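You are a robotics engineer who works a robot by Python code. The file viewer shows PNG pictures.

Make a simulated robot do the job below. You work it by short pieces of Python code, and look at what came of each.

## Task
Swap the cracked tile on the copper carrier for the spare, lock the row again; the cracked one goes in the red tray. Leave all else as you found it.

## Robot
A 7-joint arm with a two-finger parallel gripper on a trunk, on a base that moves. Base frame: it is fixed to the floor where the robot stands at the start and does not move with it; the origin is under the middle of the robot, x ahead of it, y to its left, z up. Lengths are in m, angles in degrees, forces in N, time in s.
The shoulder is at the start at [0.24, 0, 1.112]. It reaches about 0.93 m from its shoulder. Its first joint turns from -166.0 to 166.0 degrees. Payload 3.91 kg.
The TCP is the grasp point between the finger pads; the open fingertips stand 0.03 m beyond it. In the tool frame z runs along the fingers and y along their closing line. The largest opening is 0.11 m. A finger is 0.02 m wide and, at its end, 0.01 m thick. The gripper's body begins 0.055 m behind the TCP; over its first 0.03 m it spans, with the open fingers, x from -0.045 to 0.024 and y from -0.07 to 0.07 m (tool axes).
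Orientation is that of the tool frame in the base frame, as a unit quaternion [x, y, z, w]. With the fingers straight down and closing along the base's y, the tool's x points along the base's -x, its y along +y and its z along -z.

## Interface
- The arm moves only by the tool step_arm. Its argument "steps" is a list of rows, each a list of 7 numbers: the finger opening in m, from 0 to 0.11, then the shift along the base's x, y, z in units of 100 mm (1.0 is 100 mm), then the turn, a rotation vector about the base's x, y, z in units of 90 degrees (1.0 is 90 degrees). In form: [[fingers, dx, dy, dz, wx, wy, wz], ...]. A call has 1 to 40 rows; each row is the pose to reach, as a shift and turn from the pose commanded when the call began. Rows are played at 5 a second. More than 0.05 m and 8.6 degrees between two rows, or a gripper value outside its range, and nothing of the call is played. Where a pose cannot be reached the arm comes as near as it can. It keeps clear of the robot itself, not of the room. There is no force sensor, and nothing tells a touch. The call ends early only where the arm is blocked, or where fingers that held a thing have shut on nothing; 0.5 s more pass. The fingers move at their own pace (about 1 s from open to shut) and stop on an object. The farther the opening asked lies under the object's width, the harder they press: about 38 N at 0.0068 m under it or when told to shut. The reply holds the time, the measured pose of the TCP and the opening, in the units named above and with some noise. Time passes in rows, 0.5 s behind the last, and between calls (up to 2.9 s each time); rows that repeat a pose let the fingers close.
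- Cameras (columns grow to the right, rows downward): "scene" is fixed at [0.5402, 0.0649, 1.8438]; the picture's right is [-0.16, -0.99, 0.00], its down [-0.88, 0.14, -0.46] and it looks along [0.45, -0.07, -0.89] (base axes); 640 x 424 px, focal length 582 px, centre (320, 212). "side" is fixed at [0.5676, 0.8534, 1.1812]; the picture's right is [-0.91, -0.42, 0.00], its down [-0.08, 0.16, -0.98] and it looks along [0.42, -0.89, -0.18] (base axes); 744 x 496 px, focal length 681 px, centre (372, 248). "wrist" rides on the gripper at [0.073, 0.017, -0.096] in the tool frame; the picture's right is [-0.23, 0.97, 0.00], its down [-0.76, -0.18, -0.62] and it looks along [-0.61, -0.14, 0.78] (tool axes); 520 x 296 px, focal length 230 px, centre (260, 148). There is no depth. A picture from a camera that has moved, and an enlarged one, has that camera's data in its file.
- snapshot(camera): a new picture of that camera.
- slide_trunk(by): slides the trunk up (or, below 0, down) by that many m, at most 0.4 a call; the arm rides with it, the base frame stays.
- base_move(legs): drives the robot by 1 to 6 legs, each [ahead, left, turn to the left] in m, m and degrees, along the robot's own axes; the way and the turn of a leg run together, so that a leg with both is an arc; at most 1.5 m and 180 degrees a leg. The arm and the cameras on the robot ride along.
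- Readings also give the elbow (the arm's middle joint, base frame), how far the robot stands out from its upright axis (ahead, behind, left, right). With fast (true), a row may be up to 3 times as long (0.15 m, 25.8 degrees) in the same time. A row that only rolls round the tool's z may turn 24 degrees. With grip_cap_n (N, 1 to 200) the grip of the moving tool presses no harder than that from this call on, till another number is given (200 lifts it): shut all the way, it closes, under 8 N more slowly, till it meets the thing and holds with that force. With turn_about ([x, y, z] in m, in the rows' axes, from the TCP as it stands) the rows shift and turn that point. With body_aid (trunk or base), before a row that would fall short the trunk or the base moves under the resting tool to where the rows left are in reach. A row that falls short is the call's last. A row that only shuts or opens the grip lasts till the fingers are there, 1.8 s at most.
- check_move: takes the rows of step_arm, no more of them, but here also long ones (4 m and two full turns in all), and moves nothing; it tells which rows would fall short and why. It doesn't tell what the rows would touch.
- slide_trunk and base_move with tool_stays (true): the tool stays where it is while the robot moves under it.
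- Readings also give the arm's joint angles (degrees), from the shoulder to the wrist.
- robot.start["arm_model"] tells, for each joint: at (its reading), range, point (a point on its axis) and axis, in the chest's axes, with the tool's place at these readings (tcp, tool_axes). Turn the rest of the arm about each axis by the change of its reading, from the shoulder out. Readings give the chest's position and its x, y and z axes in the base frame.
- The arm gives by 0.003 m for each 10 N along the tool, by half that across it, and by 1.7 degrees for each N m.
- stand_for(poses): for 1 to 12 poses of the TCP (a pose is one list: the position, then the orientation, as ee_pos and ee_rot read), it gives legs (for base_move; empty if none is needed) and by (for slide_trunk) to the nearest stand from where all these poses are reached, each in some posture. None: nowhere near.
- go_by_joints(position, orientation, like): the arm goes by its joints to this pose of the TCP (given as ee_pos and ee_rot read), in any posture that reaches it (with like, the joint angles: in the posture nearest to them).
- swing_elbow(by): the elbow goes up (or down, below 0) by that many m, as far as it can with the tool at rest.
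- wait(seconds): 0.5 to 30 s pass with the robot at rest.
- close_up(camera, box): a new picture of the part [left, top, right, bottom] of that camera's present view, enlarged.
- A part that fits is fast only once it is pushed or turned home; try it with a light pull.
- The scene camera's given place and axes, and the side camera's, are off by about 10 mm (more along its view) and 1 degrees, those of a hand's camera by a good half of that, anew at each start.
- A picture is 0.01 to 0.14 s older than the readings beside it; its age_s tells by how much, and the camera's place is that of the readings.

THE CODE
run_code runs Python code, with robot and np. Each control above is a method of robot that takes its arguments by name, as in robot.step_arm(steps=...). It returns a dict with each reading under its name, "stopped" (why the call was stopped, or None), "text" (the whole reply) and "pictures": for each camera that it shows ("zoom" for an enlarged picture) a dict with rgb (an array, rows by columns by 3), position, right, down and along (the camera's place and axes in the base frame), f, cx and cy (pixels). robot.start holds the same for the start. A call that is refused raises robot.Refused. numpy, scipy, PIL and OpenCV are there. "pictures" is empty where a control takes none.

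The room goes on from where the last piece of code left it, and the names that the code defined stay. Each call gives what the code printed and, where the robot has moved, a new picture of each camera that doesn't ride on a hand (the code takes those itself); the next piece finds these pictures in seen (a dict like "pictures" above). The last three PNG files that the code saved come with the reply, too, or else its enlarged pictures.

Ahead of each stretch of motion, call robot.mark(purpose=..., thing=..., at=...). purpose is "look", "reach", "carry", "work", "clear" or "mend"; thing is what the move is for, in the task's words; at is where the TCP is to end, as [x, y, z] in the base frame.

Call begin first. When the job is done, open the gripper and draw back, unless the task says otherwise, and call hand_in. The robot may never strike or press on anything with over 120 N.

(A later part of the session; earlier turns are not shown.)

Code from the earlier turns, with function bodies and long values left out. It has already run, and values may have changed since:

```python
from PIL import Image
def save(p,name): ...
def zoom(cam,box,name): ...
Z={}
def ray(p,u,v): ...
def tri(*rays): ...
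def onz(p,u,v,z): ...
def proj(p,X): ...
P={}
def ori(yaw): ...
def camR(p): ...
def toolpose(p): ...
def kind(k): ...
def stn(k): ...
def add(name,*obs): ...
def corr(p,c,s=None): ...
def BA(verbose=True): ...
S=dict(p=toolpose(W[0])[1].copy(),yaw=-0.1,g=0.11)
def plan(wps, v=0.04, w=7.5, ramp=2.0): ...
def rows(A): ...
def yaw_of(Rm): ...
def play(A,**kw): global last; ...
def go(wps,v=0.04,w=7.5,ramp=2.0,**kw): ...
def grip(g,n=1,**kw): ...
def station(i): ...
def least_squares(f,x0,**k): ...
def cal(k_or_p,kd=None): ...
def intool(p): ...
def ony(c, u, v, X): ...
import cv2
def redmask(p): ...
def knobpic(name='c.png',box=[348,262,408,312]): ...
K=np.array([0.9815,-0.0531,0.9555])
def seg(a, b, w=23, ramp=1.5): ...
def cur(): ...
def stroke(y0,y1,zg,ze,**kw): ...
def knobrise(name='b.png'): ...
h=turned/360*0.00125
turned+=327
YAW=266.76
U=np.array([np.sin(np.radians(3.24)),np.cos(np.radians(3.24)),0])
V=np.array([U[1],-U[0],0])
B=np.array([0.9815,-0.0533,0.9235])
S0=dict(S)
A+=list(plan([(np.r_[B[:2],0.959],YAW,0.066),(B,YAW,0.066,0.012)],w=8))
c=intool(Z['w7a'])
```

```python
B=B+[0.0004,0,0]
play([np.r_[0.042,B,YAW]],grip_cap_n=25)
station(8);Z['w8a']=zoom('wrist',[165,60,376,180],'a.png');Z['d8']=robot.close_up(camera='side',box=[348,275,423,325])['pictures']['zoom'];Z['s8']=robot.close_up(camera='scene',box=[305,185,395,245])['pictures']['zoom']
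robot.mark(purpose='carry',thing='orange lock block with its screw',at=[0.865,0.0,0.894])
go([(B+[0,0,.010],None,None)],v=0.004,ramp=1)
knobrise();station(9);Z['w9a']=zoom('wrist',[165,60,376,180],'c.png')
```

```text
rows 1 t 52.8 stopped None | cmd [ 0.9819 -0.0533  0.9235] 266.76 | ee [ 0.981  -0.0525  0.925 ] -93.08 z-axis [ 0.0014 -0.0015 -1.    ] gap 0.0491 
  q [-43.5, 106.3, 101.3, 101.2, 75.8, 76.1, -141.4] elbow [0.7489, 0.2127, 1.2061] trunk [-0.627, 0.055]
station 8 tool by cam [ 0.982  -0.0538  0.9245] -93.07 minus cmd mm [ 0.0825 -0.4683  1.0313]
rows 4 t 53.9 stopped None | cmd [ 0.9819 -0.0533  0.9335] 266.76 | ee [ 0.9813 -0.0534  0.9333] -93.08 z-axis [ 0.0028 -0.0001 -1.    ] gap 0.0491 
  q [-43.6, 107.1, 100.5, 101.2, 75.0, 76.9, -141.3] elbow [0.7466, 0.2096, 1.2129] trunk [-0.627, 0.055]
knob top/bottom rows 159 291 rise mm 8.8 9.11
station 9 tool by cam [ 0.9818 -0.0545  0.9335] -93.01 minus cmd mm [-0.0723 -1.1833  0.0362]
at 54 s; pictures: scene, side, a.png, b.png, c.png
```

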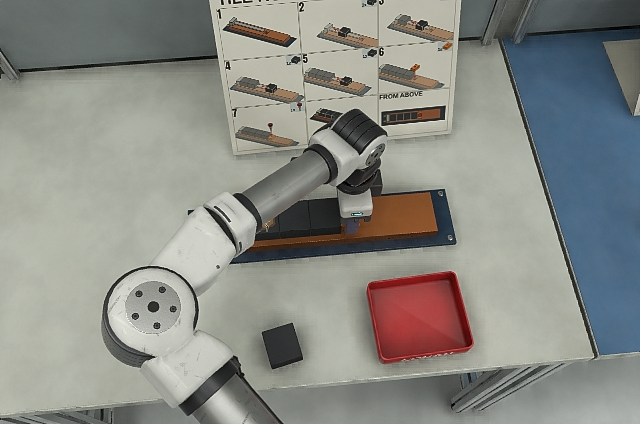

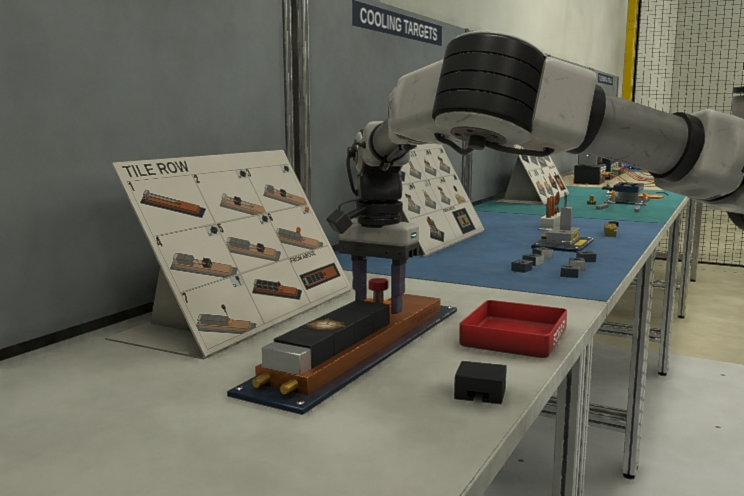

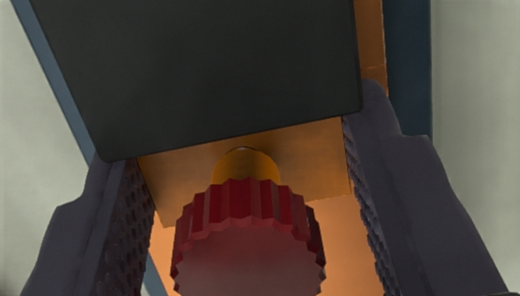

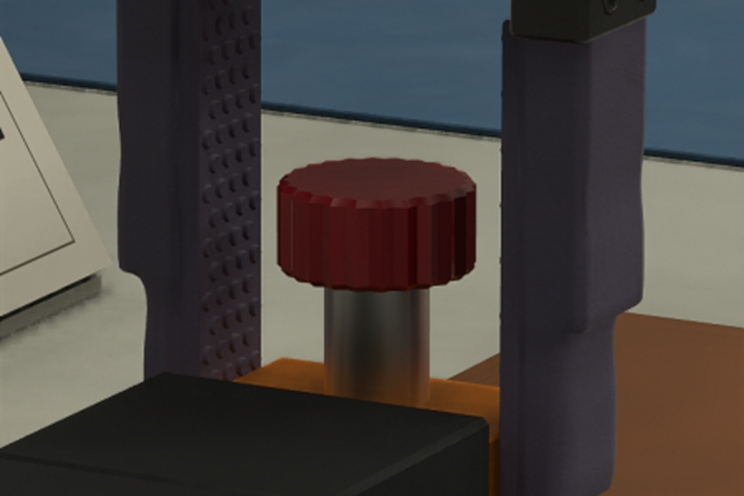

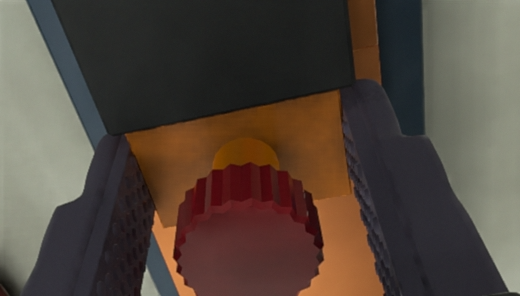

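```python
PARK=np.array([0.865,0.0,0.8935])
go([(B+[0,-0.002,.042],None,None,0.015),(np.array([0.90,-0.04,0.962]),None,None,0.03),(PARK+[0,0,.025],None,None,0.025)],ramp=2.5)
Z['d10']=zoom('side',[390,305,480,365],'a.png')
Z['s10']=zoom('scene',[320,195,380,235],'b.png')
save(station(10),'c.png')
```

```text
rows 11 t 56.5 stopped None | cmd [0.865  0.     0.9185] 266.76 | ee [ 0.8648 -0.0005  0.918 ] -93.08 z-axis [ 0.0028 -0.0001 -1.    ] gap 0.0491 
  q [-61.7, 109.5, 98.7, 125.6, 78.7, 72.0, -147.7] elbow [0.6657, 0.2863, 1.2292] trunk [-0.627, 0.055]
station 10 tool by cam [ 0.8656 -0.001   0.9197] -93.05 minus cmd mm [ 0.6435 -1.0084  1.173 ]
at 57 s; pictures: scene, side, a.png, b.png, c.png
```

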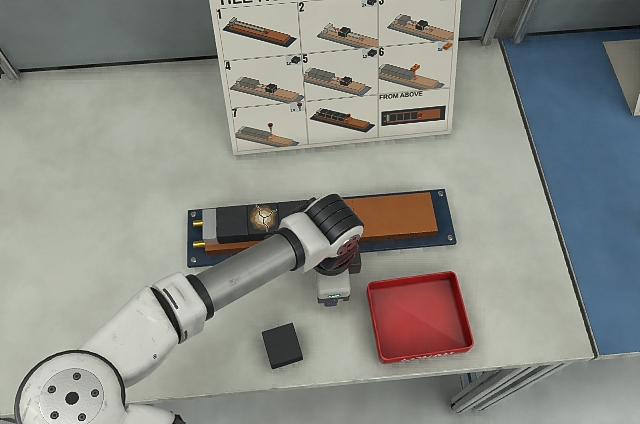

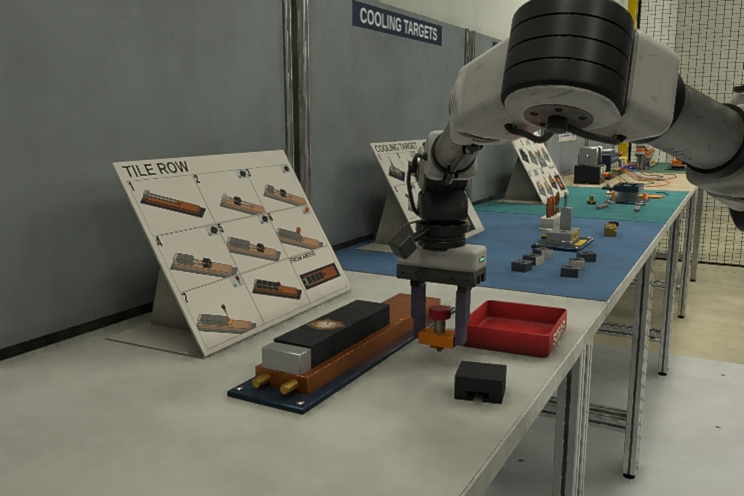

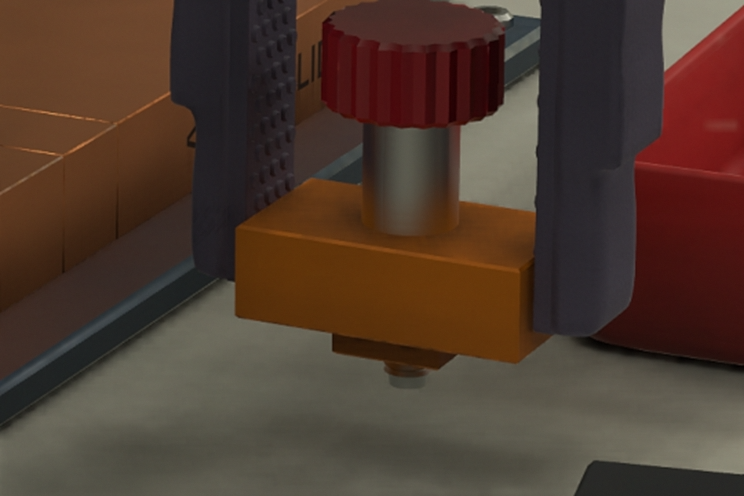

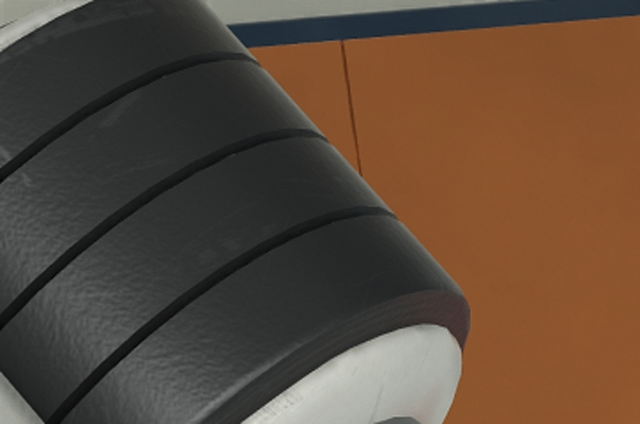

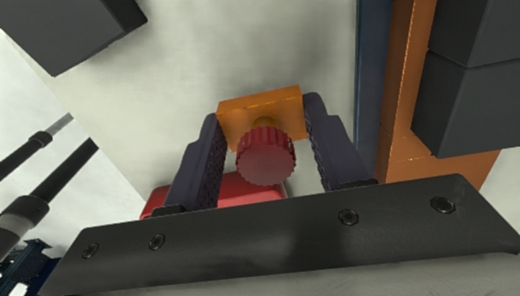

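```python
Z['d10b']=zoom('side',[415,328,463,360],'a.png')
Z['w10a']=zoom('wrist',[165,60,376,180],'b.png')
c=cal('d10');X=np.array([0.865,0.0,0.89])
def onplane(c,u,v,X,n):
    o,d=ray(c,u,v);return o+d*((X-o)@n)/(d@n)
def cf(X,O): return np.array([(X-O)@V,(X-O)@U,X[2]])
for n,u,v,du in [('top L',236,225,.015),('bot L',236,317,.015),('top R',520,268,.015),('bot R',517,362,.015),('key L',332,351,.01),('key R',441,369,.01),('tip',407,384,0),('tipL',388,383,0),('tipR',426,383,0)]:
    print(n,cf(onplane(c,u,v,X+U*du,U),X))
c=cal('dS')
print(ony(c,511,449,P['spLN']),ony(c,116,406,P['spLF']))
n=P['spLN']-P['spRN'];n[2]=0;n/=np.linalg.norm(n);t=np.array([n[1],-n[0],0]);O=(P['spLN']+P['spLF'])/2
for uv in [(225,337),(402,356),(225,375),(401,396),(272,422),(351,432),(116,406),(511,449)]:
    x=onplane(c,*uv,O,n);print(uv,round((x-O)@t*1000,1),round(x[2],4))
```

```text
top L [0.0249 0.015  0.9006]
bot L [0.0247 0.015  0.8848]
top R [-0.025  0.015  0.901]
bot R [-0.0248  0.015   0.8851]
key L [0.0096 0.01   0.8798]
key R [-0.0097  0.01    0.8799]
tip [0.0004 0.     0.8726]
tipL [ 0.0038 -0.      0.8722]
tipR [-0.003   0.      0.8733]
[0.7497 0.1093 0.8606] [0.8049 0.1172 0.8601]
(225, 337) 12.4 0.8724
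(402, 356) -12.5 0.8725
(225, 375) 12.3 0.8667
(401, 396) -12.6 0.8665
(272, 422) 5.4 0.8605
(351, 432) -5.7 0.8603
(116, 406) 27.7 0.8602
(511, 449) -28.1 0.8605
at 57 s; pictures: a.png, b.png
```

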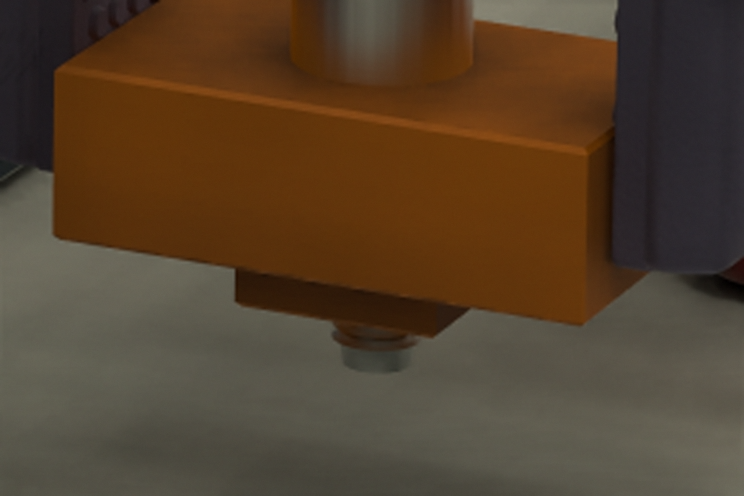

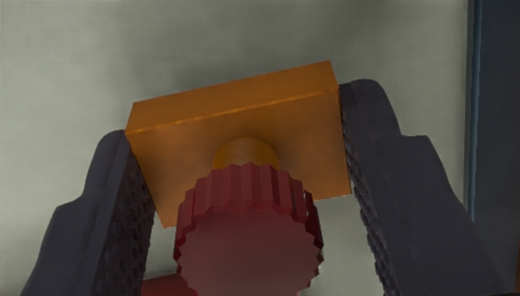

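```python
PARK=np.array([0.865,0.0,0.8986])
go([(PARK+[0,0,.009],None,None,0.008),(PARK,None,None,0.004)],ramp=1.5)
Z['d11']=zoom('side',[390,305,480,365],'a.png')
```

```text
rows 6 t 58.1 stopped None | cmd [0.865  0.     0.8986] 266.76 | ee [0.8647 0.0003 0.8982] -93.08 z-axis [ 0.0028 -0.0001 -1.    ] gap 0.0491 
  q [-60.9, 108.2, 101.3, 125.5, 81.3, 70.6, -148.4] elbow [0.6717, 0.2816, 1.217] trunk [-0.627, 0.055]
at 58 s; pictures: scene, side, a.png
```

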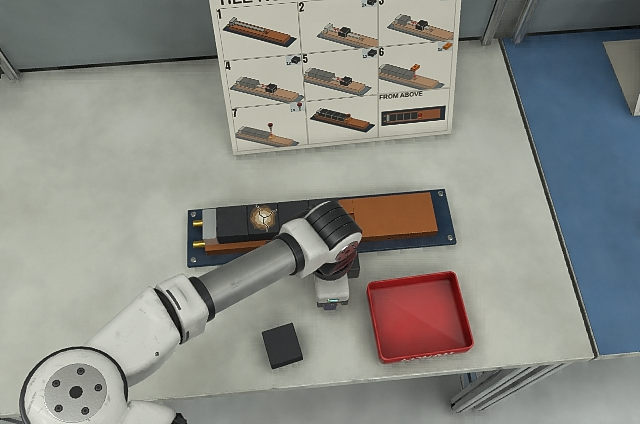

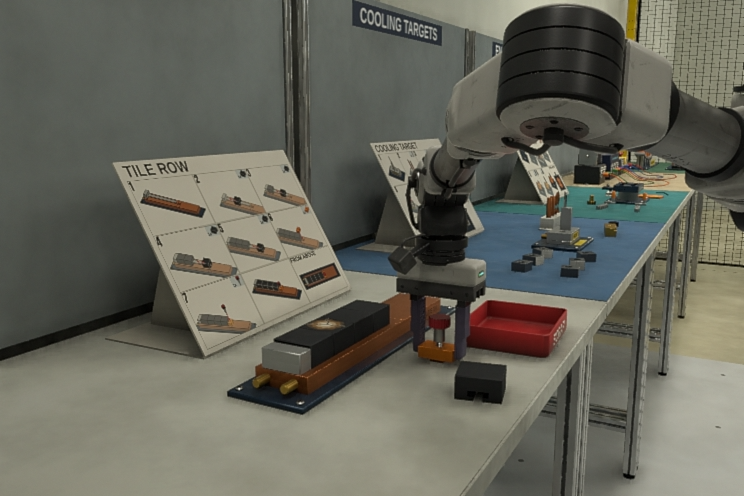

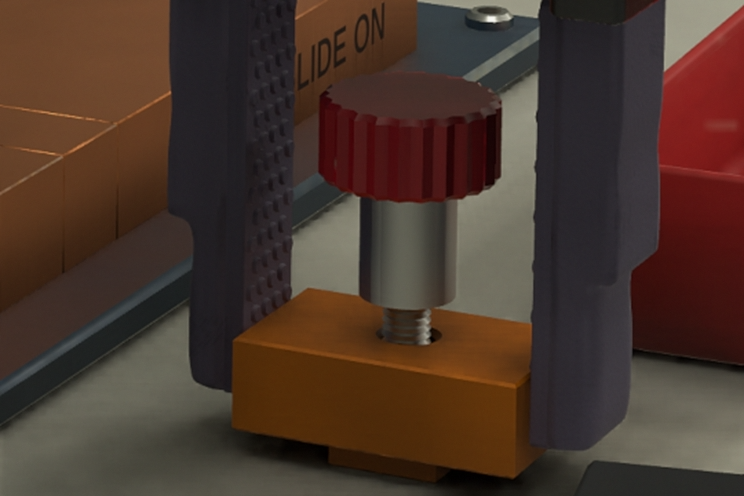

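```python
O=np.array([0.9819,-0.0533,0.0])
def cp(u,v=0,z=0.9235): return O+U*u+V*v+np.array([0,0,z])
robot.mark(purpose='clear',thing='orange lock block with its screw',at=list(PARK+[0,0,.07]))
play([np.r_[0.055,PARK,YAW]])
Z['d12']=zoom('side',[390,305,480,365],'a.png')
robot.mark(purpose='reach',thing='cracked tile',at=list(cp(0.146)))
go([(PARK+[0,0,.012],None,0.072,0.008),(PARK+[0,0,.078],None,0.074,0.035),(cp(0.146,0,0.975),None,0.074,0.045),(cp(0.146),None,0.074,0.018)],ramp=2)
save(station(13),'b.png');Z['w13a']=zoom('wrist',[150,50,400,192],'c.png')
```

```text
rows 1 t 58.6 stopped None | cmd [0.865  0.     0.8986] 266.76 | ee [0.8647 0.0002 0.8982] -93.08 z-axis [ 0.0028 -0.0001 -1.    ] gap 0.0555 
  q [-60.9, 108.2, 101.3, 125.6, 81.3, 70.6, -148.4] elbow [0.669, 0.2838, 1.2203] trunk [-0.627, 0.055]
rows 12 t 61.4 stopped None | cmd [0.9902 0.0925 0.9235] 266.76 | ee [0.9895 0.0936 0.9231] -93.16 z-axis [-0.0015 -0.0014 -1.    ] gap 0.0744 
  q [-58.6, 102.4, 98.5, 97.8, 78.7, 80.2, -124.3] elbow [0.6847, 0.2826, 1.1825] trunk [-0.627, 0.055]
station 13 tool by cam [0.991  0.0921 0.9253] -93.24 minus cmd mm [ 0.8216 -0.3173  1.8276]
at 61 s; pictures: scene, side, a.png, b.png, c.png
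```

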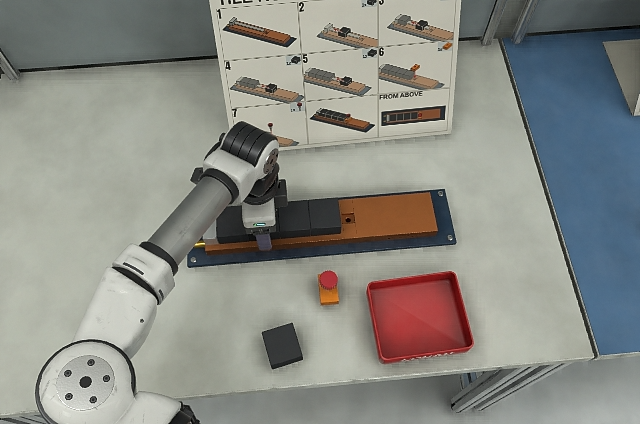

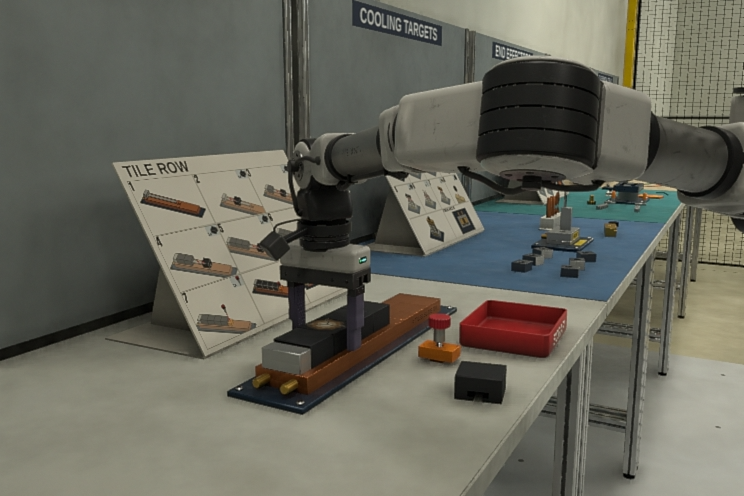

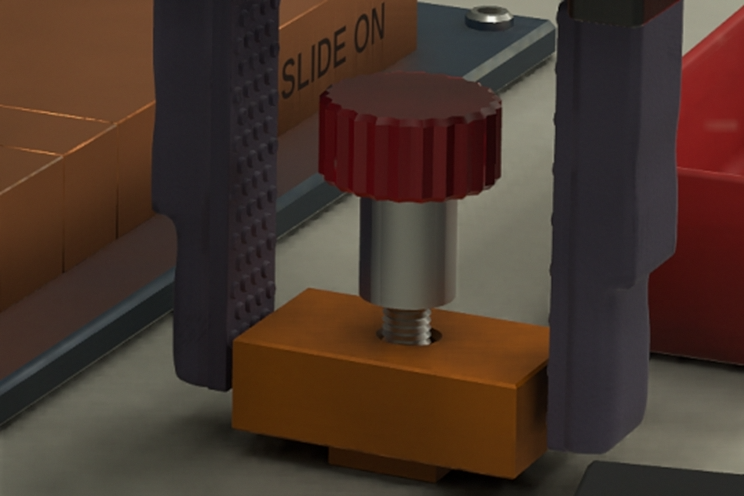

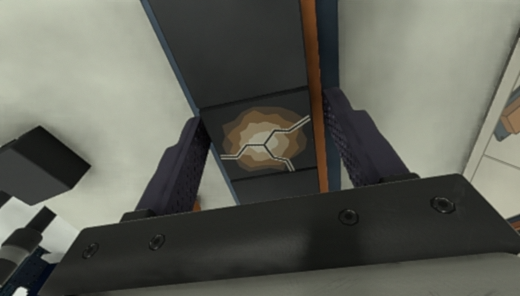

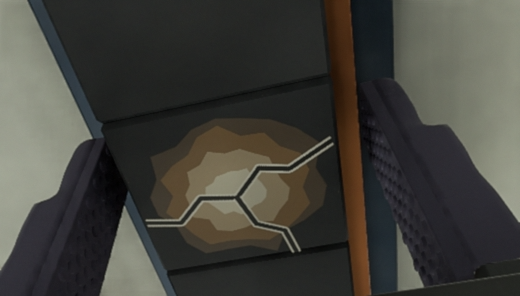

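```python
from scipy.ndimage import map_coordinates,gaussian_filter1d
def samp(c,X):
    uv=proj(c,X);return np.stack([map_coordinates(c['rgb'][...,k].astype(float),[uv[...,1]-.5,uv[...,0]-.5],order=1,cval=np.nan) for k in range(3)],-1)
def edge(c,A,B,n,rng=0.003,parts=2):
    # offset (mm) along n of the strongest edge near segment AB, for each part of it
    A,B,n=map(np.array,(A,B,n));s=np.arange(-rng,rng,0.00005);out=[]
    for i in range(parts):
        t=np.linspace(i/parts,(i+1)/parts,30);X=A+(B-A)*t[:,None,None]+n*s[None,:,None]
        I=np.nanmean(samp(c,X),0);g=np.linalg.norm(gaussian_filter1d(I,4,axis=0,order=1),axis=1);j=np.nanargmax(g);out.append(round(float(s[j]*1000),2))
    return out
def ortho(c,org,ax,ay,xr,yr,name,res=0.0002,grid=0.01,gain=1.0):
    xs=np.arange(xr[0],xr[1],res*np.sign(xr[1]-xr[0]));ys=np.arange(yr[0],yr[1],res*np.sign(yr[1]-yr[0]))
    X=np.array(org)+np.array(ax)*xs[None,:,None]+np.array(ay)*ys[:,None,None]
    I=np.ascontiguousarray(np.clip(255*(np.nan_to_num(samp(c,X))/255)**(1/gain),0,255).astype('uint8'))
    for x in np.arange(np.ceil(min(xr)/grid),max(xr)/grid)*grid:
        i=int(np.argmin(abs(xs-x)));cv2.putText(I,'%d'%round(x*1000),(i-10,10),0,.35,(255,255,0))
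        for y in np.arange(np.ceil(min(yr)/grid),max(yr)/grid)*grid:
            j=int(np.argmin(abs(ys-y)));I[max(j-2,0):j+3,i]=(0,255,255);I[j,max(i-2,0):i+3]=(0,255,255);cv2.putText(I,'%d'%round(y*1000),(0,j+3),0,.35,(255,255,0))
    Image.fromarray(I).save(name)
c=intool(Z['w13a'])
print('tile sides',edge(c,[.05,.028,.005],[-.025,.028,.005],[0,1,0]),edge(c,[.06,-.028,.005],[.028,-.028,.005],[0,1,0]),'carrier far',edge(c,[.035,.038,.034],[-.05,.038,.034],[0,1,0]))
print(onz(c,328,78,.0045),onz(c,104,125,.0045),onz(c,347,241,.0045),onz(c,167,271,.0045))
Z['s13']=zoom('scene',[320,195,380,235],'a.png')
OW=np.array([P['knob'][0],P['knob'][1],0])
def wp(u,v,z): return OW+U*u+V*v+np.array([0,0,z])
ZC=0.8904
ortho(cal('s13'),wp(0,0,ZC),U,V,(.04,-.04),(.03,-.03),'b.png',res=.000125,grid=.005)
for k,u0,u1 in[('sL',.24,.12),('sM',.11,.02),('sR',-.03,-.14)]: print(k,'near',edge(cal(k),wp(u0,-.038,ZC),wp(u1,-.038,ZC),V))
print('far',edge(cal('sR'),wp(-.03,.038,ZC),wp(-.14,.038,ZC),V))
for k,u0,u1 in[('sL',.22,.12),('sM',.118,.018)]: print(k,'tile far',edge(cal(k),wp(u0,.027,ZC+.03),wp(u1,.027,ZC+.03),V))
```

```text
tile sides [-1.0, -0.25] [-0.45, -0.4] carrier far [-0.05, -0.1]
[0.0251 0.0269 0.0045] [ 0.0254 -0.0269  0.0045] [-0.0263  0.0271  0.0045] [-0.0265 -0.0277  0.0045]
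sL near [0.25, 0.25]
sM near [0.2, 0.2]
sR near [0.3, 0.35]
far [0.4, 0.45]
sL tile far [0.85, 0.85]
sM tile far [0.85, 0.9]
at 61 s; pictures: a.png, b.png
```

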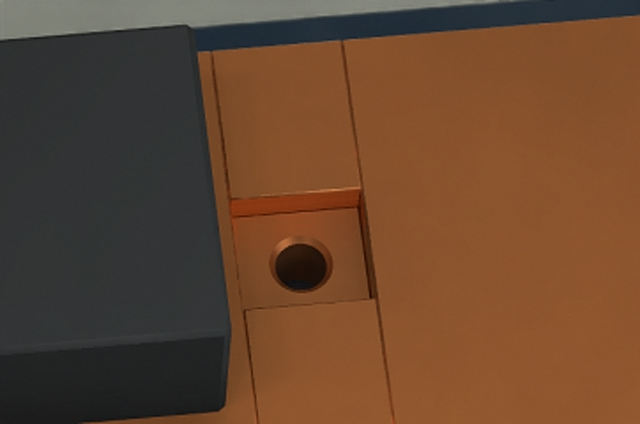

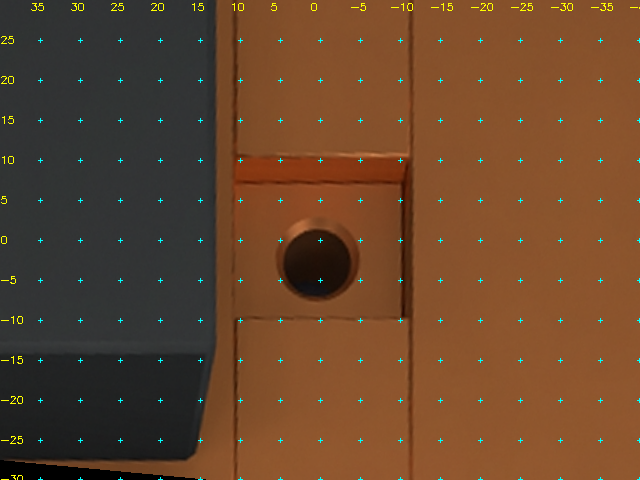

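```python
OW=OW+V*0.0003-U*0.0004
play([np.r_[0.048,S['p'],YAW]],grip_cap_n=25)
station(14);Z['w14a']=robot.close_up(camera='wrist',box=[150,50,400,192])['pictures']['zoom']
robot.mark(purpose='work',thing='cracked tile',at=list(cp(-0.019)))
go([(cp(-0.019),None,None)],v=0.014,ramp=3)
save(station(15),'a.png');Z['w15a']=zoom('wrist',[150,20,400,162],'b.png')
Z['d15']=zoom('side',[325,265,460,355],'c.png')
```

```text
rows 1 t 62.8 stopped None | cmd [0.9902 0.0925 0.9235] 266.76 | ee [0.9895 0.094  0.9228] -93.16 z-axis [-0.0001 -0.0028 -1.    ] gap 0.0558 
  q [-58.6, 102.3, 98.5, 97.8, 78.7, 80.1, -124.3] elbow [0.6868, 0.2817, 1.1842] trunk [-0.627, 0.055]
station 14 tool by cam [0.991  0.0925 0.9251] -93.23 minus cmd mm [ 0.8344 -0.0002  1.5877]
rows 15 t 66.3 stopped None | cmd [ 0.9808 -0.0723  0.9235] 266.76 | ee [ 0.9809 -0.0707  0.9229] -93.16 z-axis [-0.0015 -0.0014 -1.    ] gap 0.0558 
  q [-41.8, 102.7, 98.3, 100.7, 78.8, 79.7, -143.9] elbow [0.7587, 0.2087, 1.1865] trunk [-0.627, 0.055]
station 15 tool by cam [ 0.9817 -0.0732  0.9251] -93.09 minus cmd mm [ 0.877  -0.8886  1.5834]
at 66 s; pictures: scene, side, a.png, b.png, c.png
```

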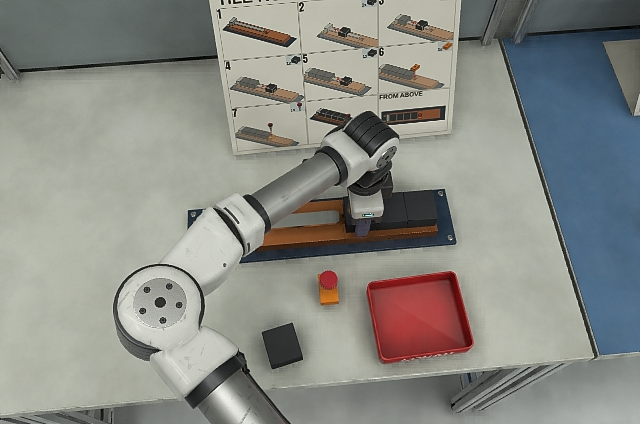

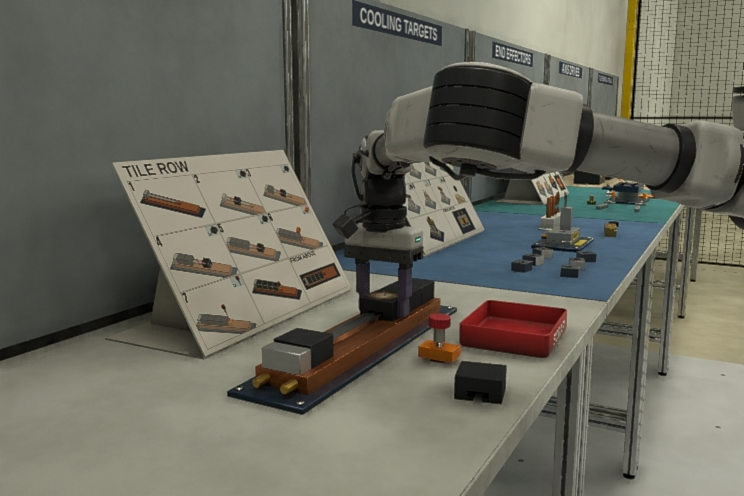

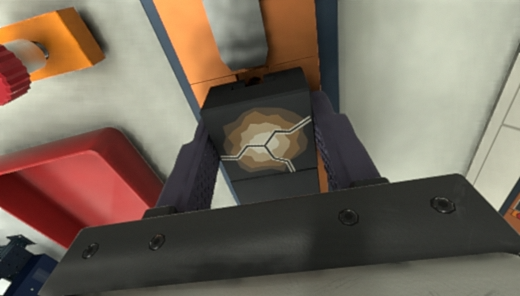

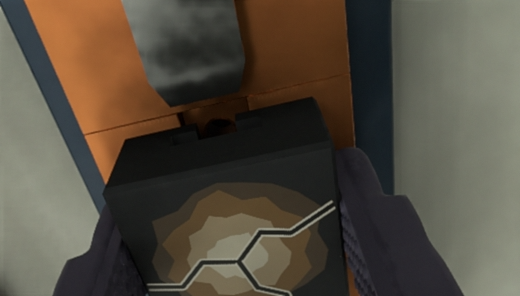

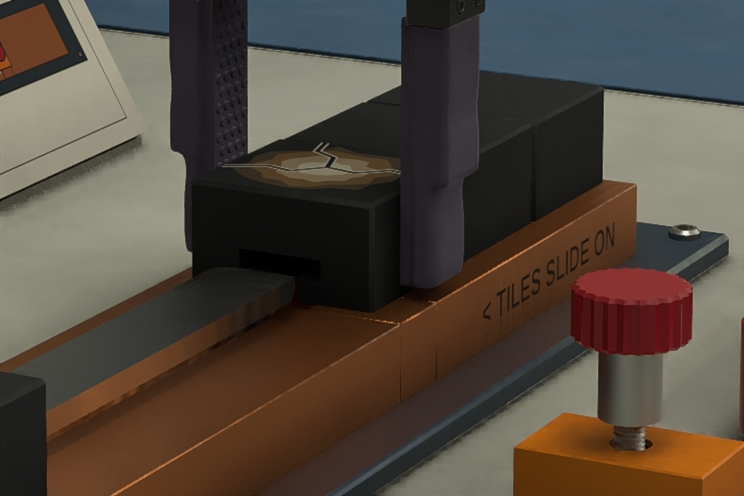

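```python
c=intool(Z['w15a'])
print('rail tip',onz(c,169,106,.0225),onz(c,239,91,.0225),onz(c,151,82,.0225),onz(c,245,60,.0225),'tile bottom',onz(c,126,141,.0338),onz(c,314,97,.0338))
print('carrier',edge(c,[.06,.038,.034],[.02,.038,.034],[0,1,0]),edge(c,[.07,-.038,.034],[.02,-.038,.034],[0,1,0]))
Z['s15']=zoom('scene',[325,170,455,256],'a.png')
Z['s15t']=zoom('scene',[345,262,505,368],'b.png')
c=cal(robot.start['pictures']['scene'],0)
for uv in[(367,283),(455,271),(474,347),(379,361)]: print(onz(c,*uv,0.895))
sp=(P['spLF']+P['spLN']+P['spRN']+P['spRF'])/4;d=P['spLF']+P['spLN']-P['spRN']-P['spRF'];d2=P['spLF']-P['spLN']-P['spRN']+P['spRF']
print(sp,np.degrees(np.arctan2(-d[0],d[1])),np.degrees(np.arctan2(d2[1],d2[0])))
print(tri(ray(c,368,283),ray(cal('dT'),136,126)))
```

```text
rail tip [ 0.0349 -0.0094  0.0225] [0.0345 0.0087 0.0225] [ 0.0416 -0.0119  0.0225] [0.0413 0.0117 0.0225] tile bottom [ 0.0242 -0.027   0.0338] [0.0245 0.0277 0.0338]
carrier [-0.15, -0.1] [-0.3, -0.35]
[ 0.8587 -0.0628  0.895 ]
[ 0.8574 -0.2112  0.895 ]
[ 0.7299 -0.2084  0.895 ]
[ 0.7309 -0.0573  0.895 ]
[0.7814 0.0877 0.8899] 8.815273383322667 8.274873457445196
(array([ 0.8574, -0.0643,  0.8964]), [np.float64(0.0005371656201322583), np.float64(0.0005371656201321548)])
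at 66 s; pictures: a.png, b.png
```

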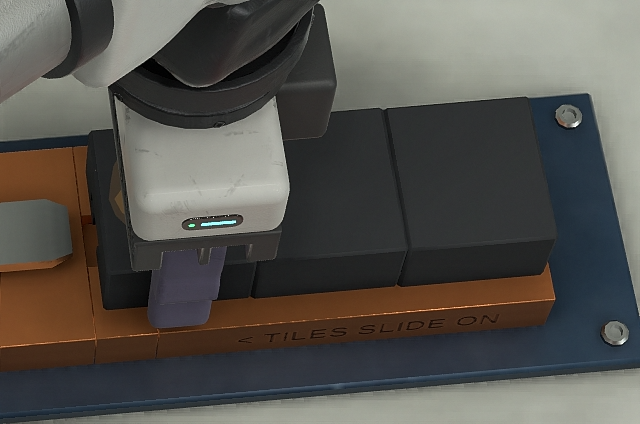

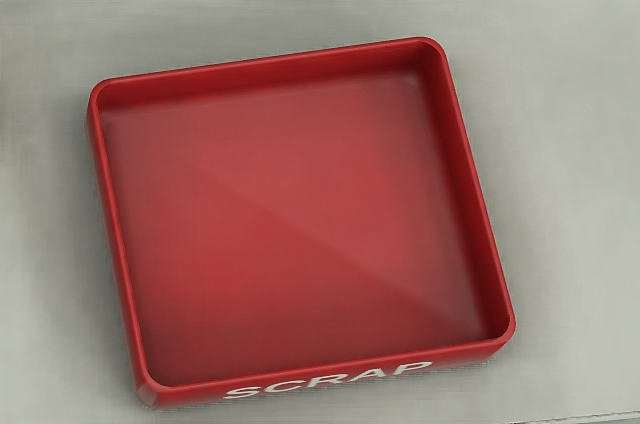

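```python
TR=np.array([0.795,-0.128,0.897])
A=plan([(cp(-0.015,0,0.934),None,None,0.01),(cp(-0.015,0,0.968),None,None,0.025),(TR+[0,0,.06],252,None,0.042),(TR+[0,0,.01],252,None,0.022),(TR,252,None,0.008)],ramp=2)
print(robot.check_move(steps=rows(A))['text'])
robot.mark(purpose='carry',thing='cracked tile',at=list(TR))
play(A)
save(station(16),'a.png');Z['d16']=zoom('side',[445,275,580,365],'b.png')
Z['s16']=zoom('scene',[325,170,455,256],'c.png')
```

```text
every row is in reach
rows 13 t 69.3 stopped None | cmd [ 0.795 -0.128  0.897] 252.0 | ee [ 0.7942 -0.1277  0.8971] -107.82 z-axis [-0.0021 -0.004  -1.    ] gap 0.0558 
  q [-44.5, 104.4, 98.2, 134.0, 85.0, 74.1, -159.9] elbow [0.7452, 0.2195, 1.1971] trunk [-0.627, 0.055]
station 16 tool by cam [ 0.7962 -0.1283  0.8983] -107.99 minus cmd mm [ 1.1767 -0.2985  1.281 ]
at 69 s; pictures: scene, side, a.png, b.png, c.png
```

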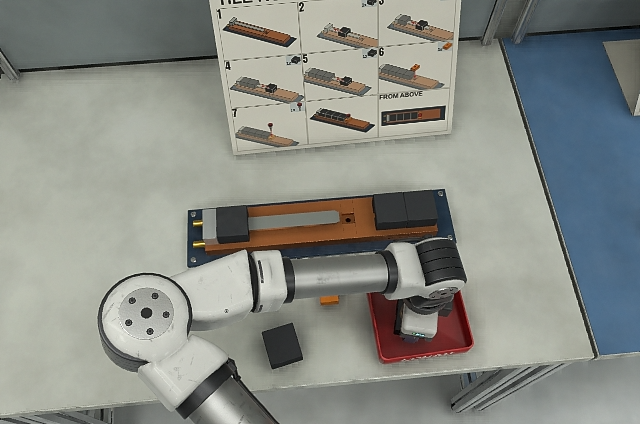

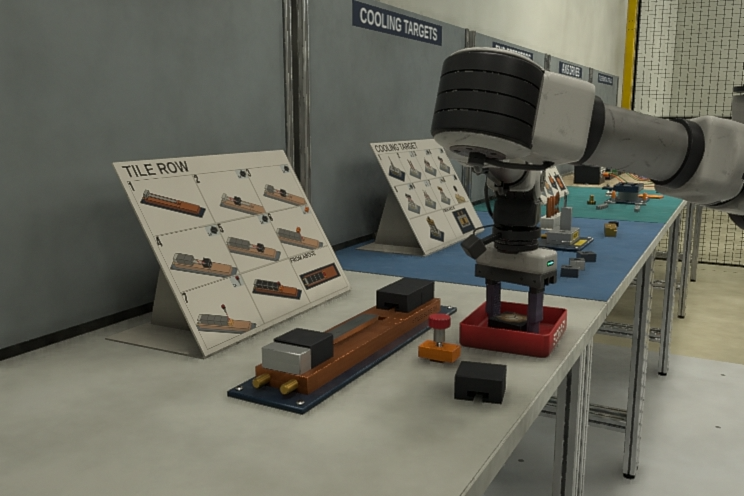

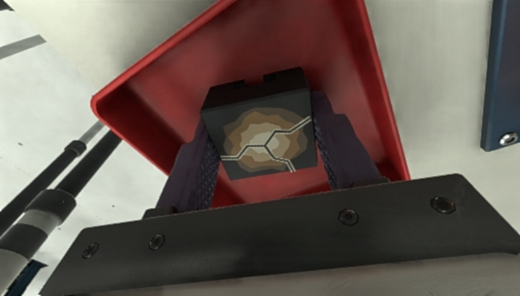

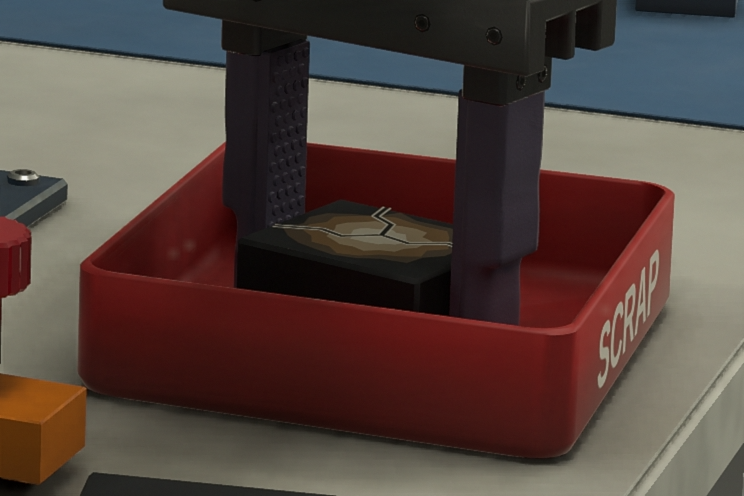

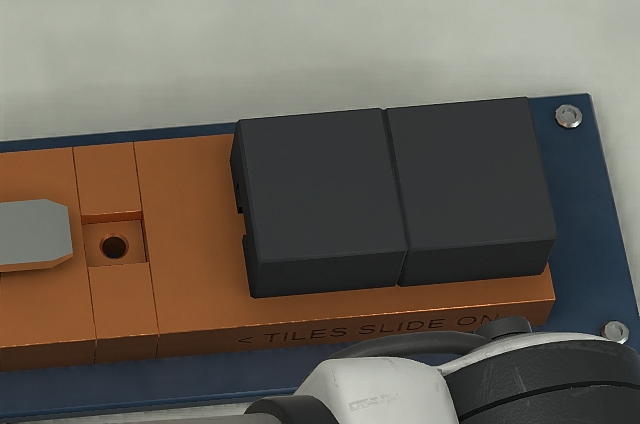

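```python
robot.mark(purpose='clear',thing='cracked tile',at=list(TR+[0,0,.06]))
play([np.r_[0.066,TR,252]])
SP=np.array([0.7815,0.0877,0.8934]);YS=278.5
robot.mark(purpose='reach',thing='spare tile',at=list(SP))
go([(TR+[0,0,.062],None,0.068,0.03),(SP+[0,0,.06],YS,0.074,0.045),(SP,YS,0.074,0.02)],ramp=2)
save(station(17),'a.png');Z['w17a']=zoom('wrist',[150,50,400,192],'b.png')
```

```text
rows 1 t 70.0 stopped None | cmd [ 0.795 -0.128  0.897] 252.0 | ee [ 0.7944 -0.1278  0.8971] -107.82 z-axis [-0.0016 -0.0012 -1.    ] gap 0.0658 
  q [-44.4, 104.4, 98.2, 134.0, 85.0, 74.1, -160.0] elbow [0.7483, 0.2215, 1.1995] trunk [-0.627, 0.055]
rows 12 t 72.8 stopped None | cmd [0.7815 0.0877 0.8934] 278.5 | ee [0.7825 0.0899 0.8926] -81.4 z-axis [ 0.0028  0.0002 -1.    ] gap 0.0735 
  q [-84.1, 103.5, 98.0, 138.3, 87.0, 74.7, -151.5] elbow [0.5419, 0.3459, 1.1907] trunk [-0.627, 0.055]
station 17 tool by cam [0.7831 0.0885 0.8934] -81.34 minus cmd mm [ 1.6287  0.774  -0.0126]
at 73 s; pictures: scene, side, a.png, b.png
```

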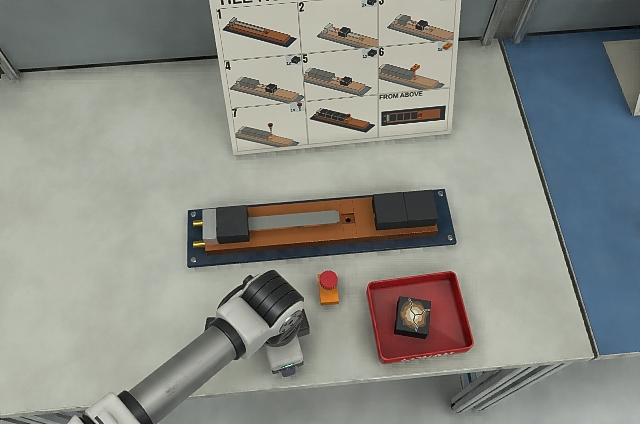

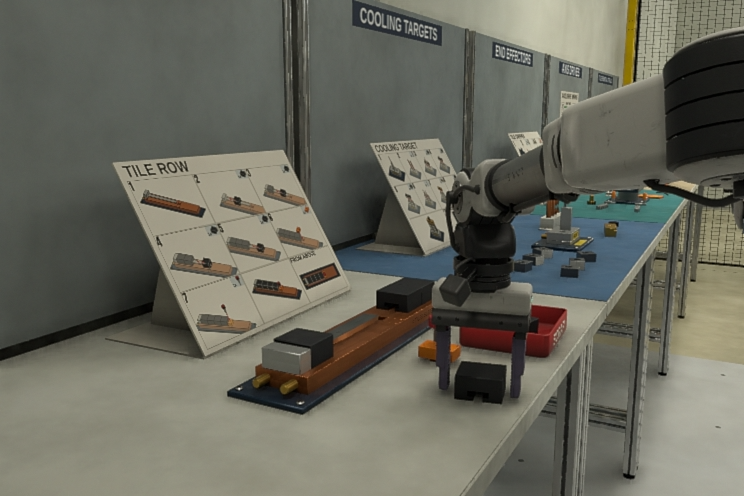

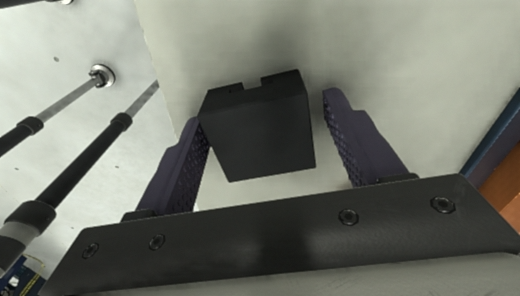

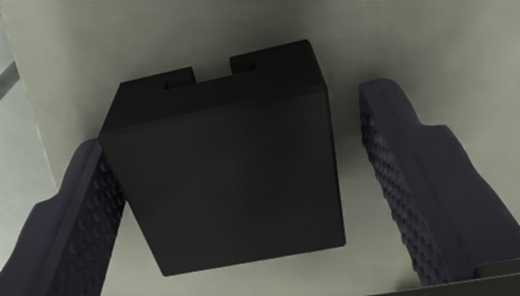

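```python
SP=SP+[-0.0006,0,0]
play([np.r_[0.048,SP,YS]],grip_cap_n=25)
station(18);Z['w18a']=zoom('wrist',[150,50,400,192],'a.png');Z['w18b']=zoom('wrist',[150,20,400,162],'b.png')
Z['d18']=zoom('side',[430,345,535,415],'c.png')
c=intool(Z['w18a'])
print('back top',edge(c,[-.026,-.02,.004],[-.026,.02,.004],[1,0,0]),'front bottom',edge(c,[.026,-.024,.0335],[.026,-.008,.0335],[1,0,0]),edge(c,[.026,.008,.0335],[.026,.024,.0335],[1,0,0]))
for k in('w15a','w16'):
    c=intool(Z[k]);print(k,'front bottom',edge(c,[.026,-.024,.0335],[.026,-.012,.0335],[1,0,0]),edge(c,[.026,.012,.0335],[.026,.024,.0335],[1,0,0]))
print('back top',edge(c,[-.026,-.02,.004],[-.026,.02,.004],[1,0,0]))
```

```text
rows 1 t 74.2 stopped None | cmd [0.7809 0.0877 0.8934] 278.5 | ee [0.7804 0.0895 0.8936] -81.4 z-axis [ 0.  0. -1.] gap 0.0556 
  q [-84.3, 103.6, 97.8, 138.4, 86.7, 74.7, -151.5] elbow [0.5449, 0.3461, 1.1921] trunk [-0.627, 0.055]
station 18 tool by cam [0.7819 0.09   0.8954] -81.33 minus cmd mm [1.002  2.3011 1.9569]
back top [-1.3, -1.3] front bottom [-2.3, -2.35] [-2.35, -2.35]
w15a front bottom [-1.15, -1.15] [-1.1, -1.1]
w16 front bottom [-1.25, -1.2] [-1.15, -1.15]
back top [-0.55, -0.5]
at 74 s; pictures: scene, side, a.png, b.png, c.png
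```

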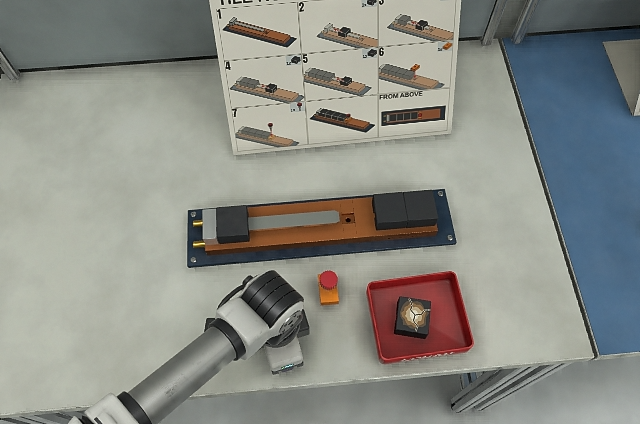

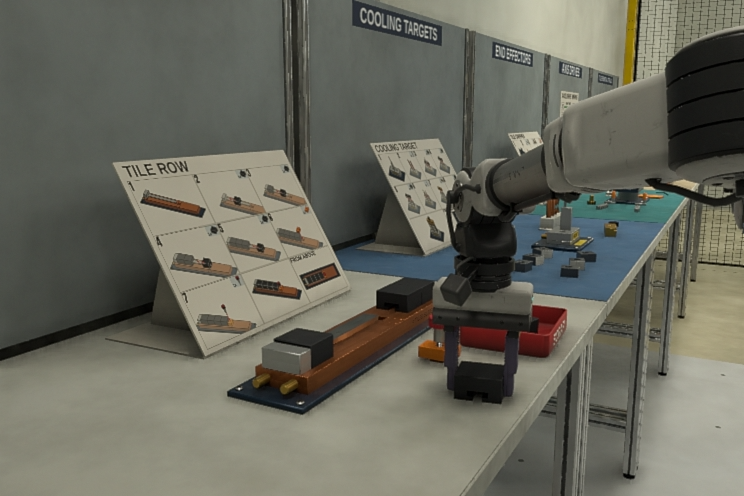

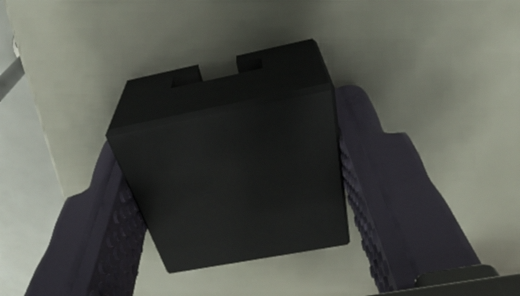

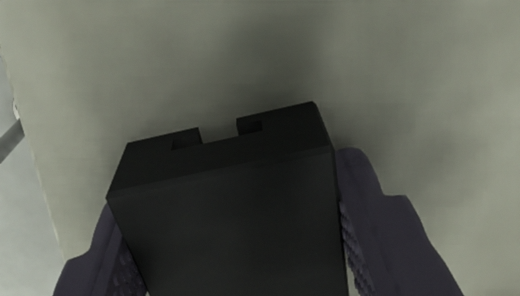

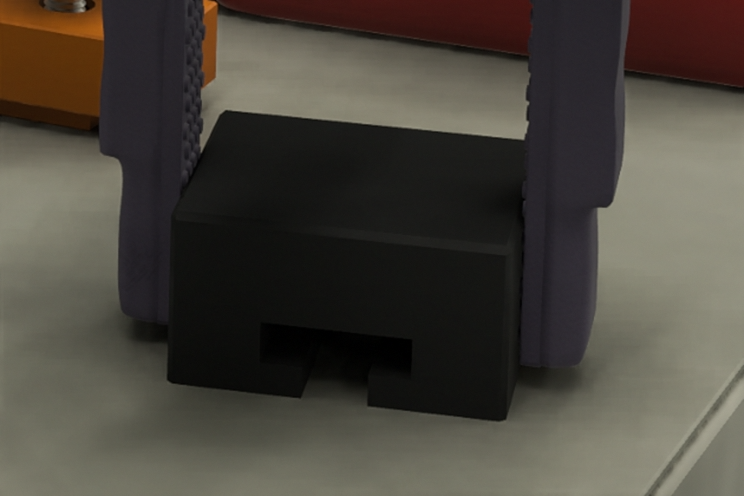

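```python
robot.mark(purpose='carry',thing='spare tile',at=list(cp(-0.0126,0,0.9238)))
go([(SP+[0,0,.075],None,None,0.03),(cp(-0.0126,0,0.975),YAW,None,0.04),(cp(-0.0126,0,0.957),YAW,None,0.012)],ramp=2)
save(station(19),'a.png');Z['w19a']=zoom('wrist',[150,0,400,142],'b.png')
Z['s19']=zoom('scene',[325,170,455,256],'c.png')
c=intool(Z['w19a'])
print('carrier',edge(c,[.06,.038,.0675],[.02,.038,.0675],[0,1,0]),edge(c,[.06,-.038,.0675],[.02,-.038,.0675],[0,1,0]))
print('tip',edge(c,[.0283,-.007,.056],[.0283,.007,.056],[1,0,0]))
```

```text
rows 13 t 77.3 stopped None | cmd [ 0.9812 -0.0659  0.957 ] 266.76 | ee [ 0.9825 -0.0655  0.9581] -93.16 z-axis [ 0.0015  0.0042 -1.    ] gap 0.0556 
  q [-42.9, 104.8, 95.1, 100.1, 76.4, 82.7, -142.6] elbow [0.7512, 0.2117, 1.2006] trunk [-0.627, 0.055]
station 19 tool by cam [ 0.9829 -0.0667  0.9592] -93.16 minus cmd mm [ 1.7155 -0.7758  2.2122]
carrier [-1.5, -1.45] [-1.35, -1.35]
tip [-0.55, -0.45]
at 77 s; pictures: scene, side, a.png, b.png, c.png
```

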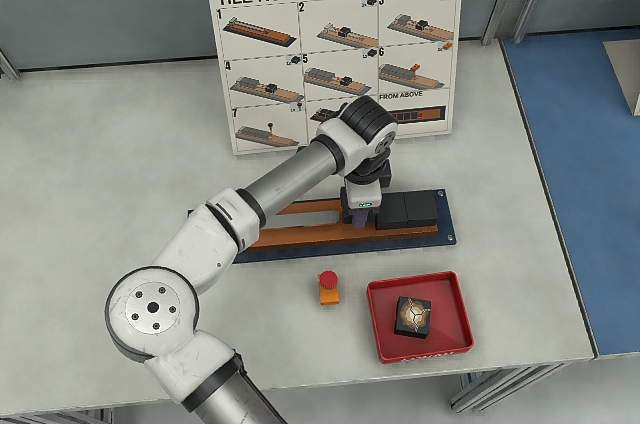

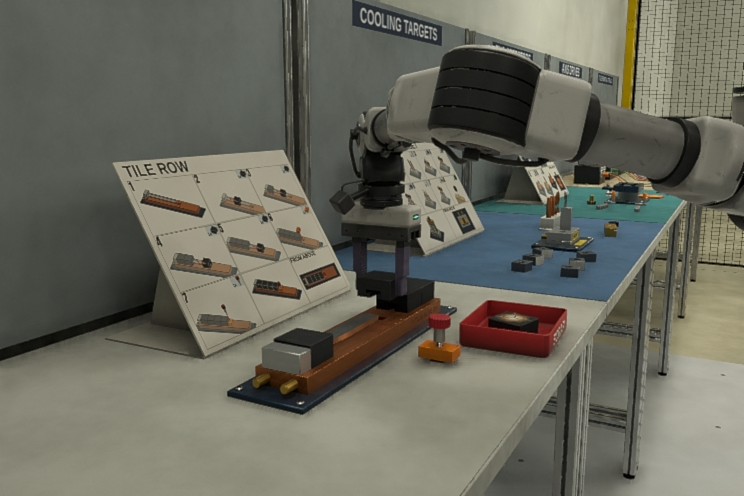

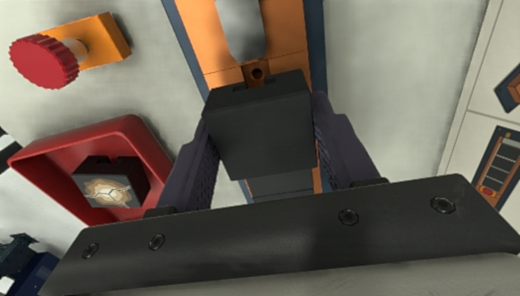

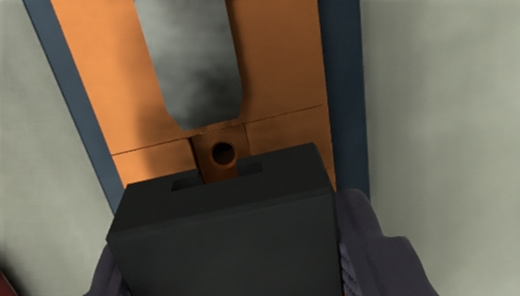

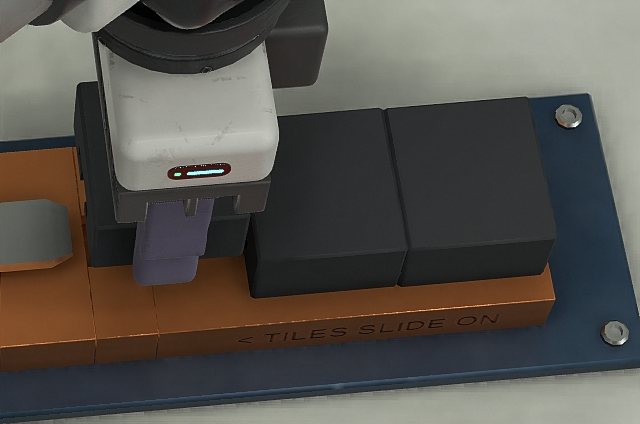

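```python
go([(cp(-0.0128,-0.0008,0.930),None,None,0.012),(cp(-0.0128,-0.0008,0.9236),None,None,0.005)],ramp=1.5)
station(20);Z['w20a']=zoom('wrist',[150,20,400,162],'b.png')
Z['d20']=zoom('side',[340,285,415,335],'c.png')
c=intool(Z['w20a'])
print('carrier',edge(c,[.06,.038,.0346],[.02,.038,.0346],[0,1,0]),edge(c,[.07,-.038,.0346],[.02,-.038,.0346],[0,1,0]))
print('front bottom',edge(c,[.026,-.026,.0335],[.026,-.018,.0335],[1,0,0]),edge(c,[.026,.012,.0335],[.026,.024,.0335],[1,0,0]))
```

```text
rows 6 t 78.6 stopped None | cmd [ 0.9804 -0.066   0.9236] 266.76 | ee [ 0.9806 -0.0659  0.924 ] -93.16 z-axis [ 0.0015  0.0042 -1.    ] gap 0.0556 
  q [-42.6, 102.7, 98.0, 101.1, 79.1, 80.1, -143.5] elbow [0.7555, 0.2138, 1.1858] trunk [-0.627, 0.055]
station 20 tool by cam [ 0.9811 -0.0653  0.9252] -93.11 minus cmd mm [0.7209 0.7454 1.5596]
carrier [0.55, 0.6] [0.6, 0.55]
front bottom [-2.3, -2.3] [-2.3, -2.3]
at 79 s; pictures: scene, side, b.png, c.png
```

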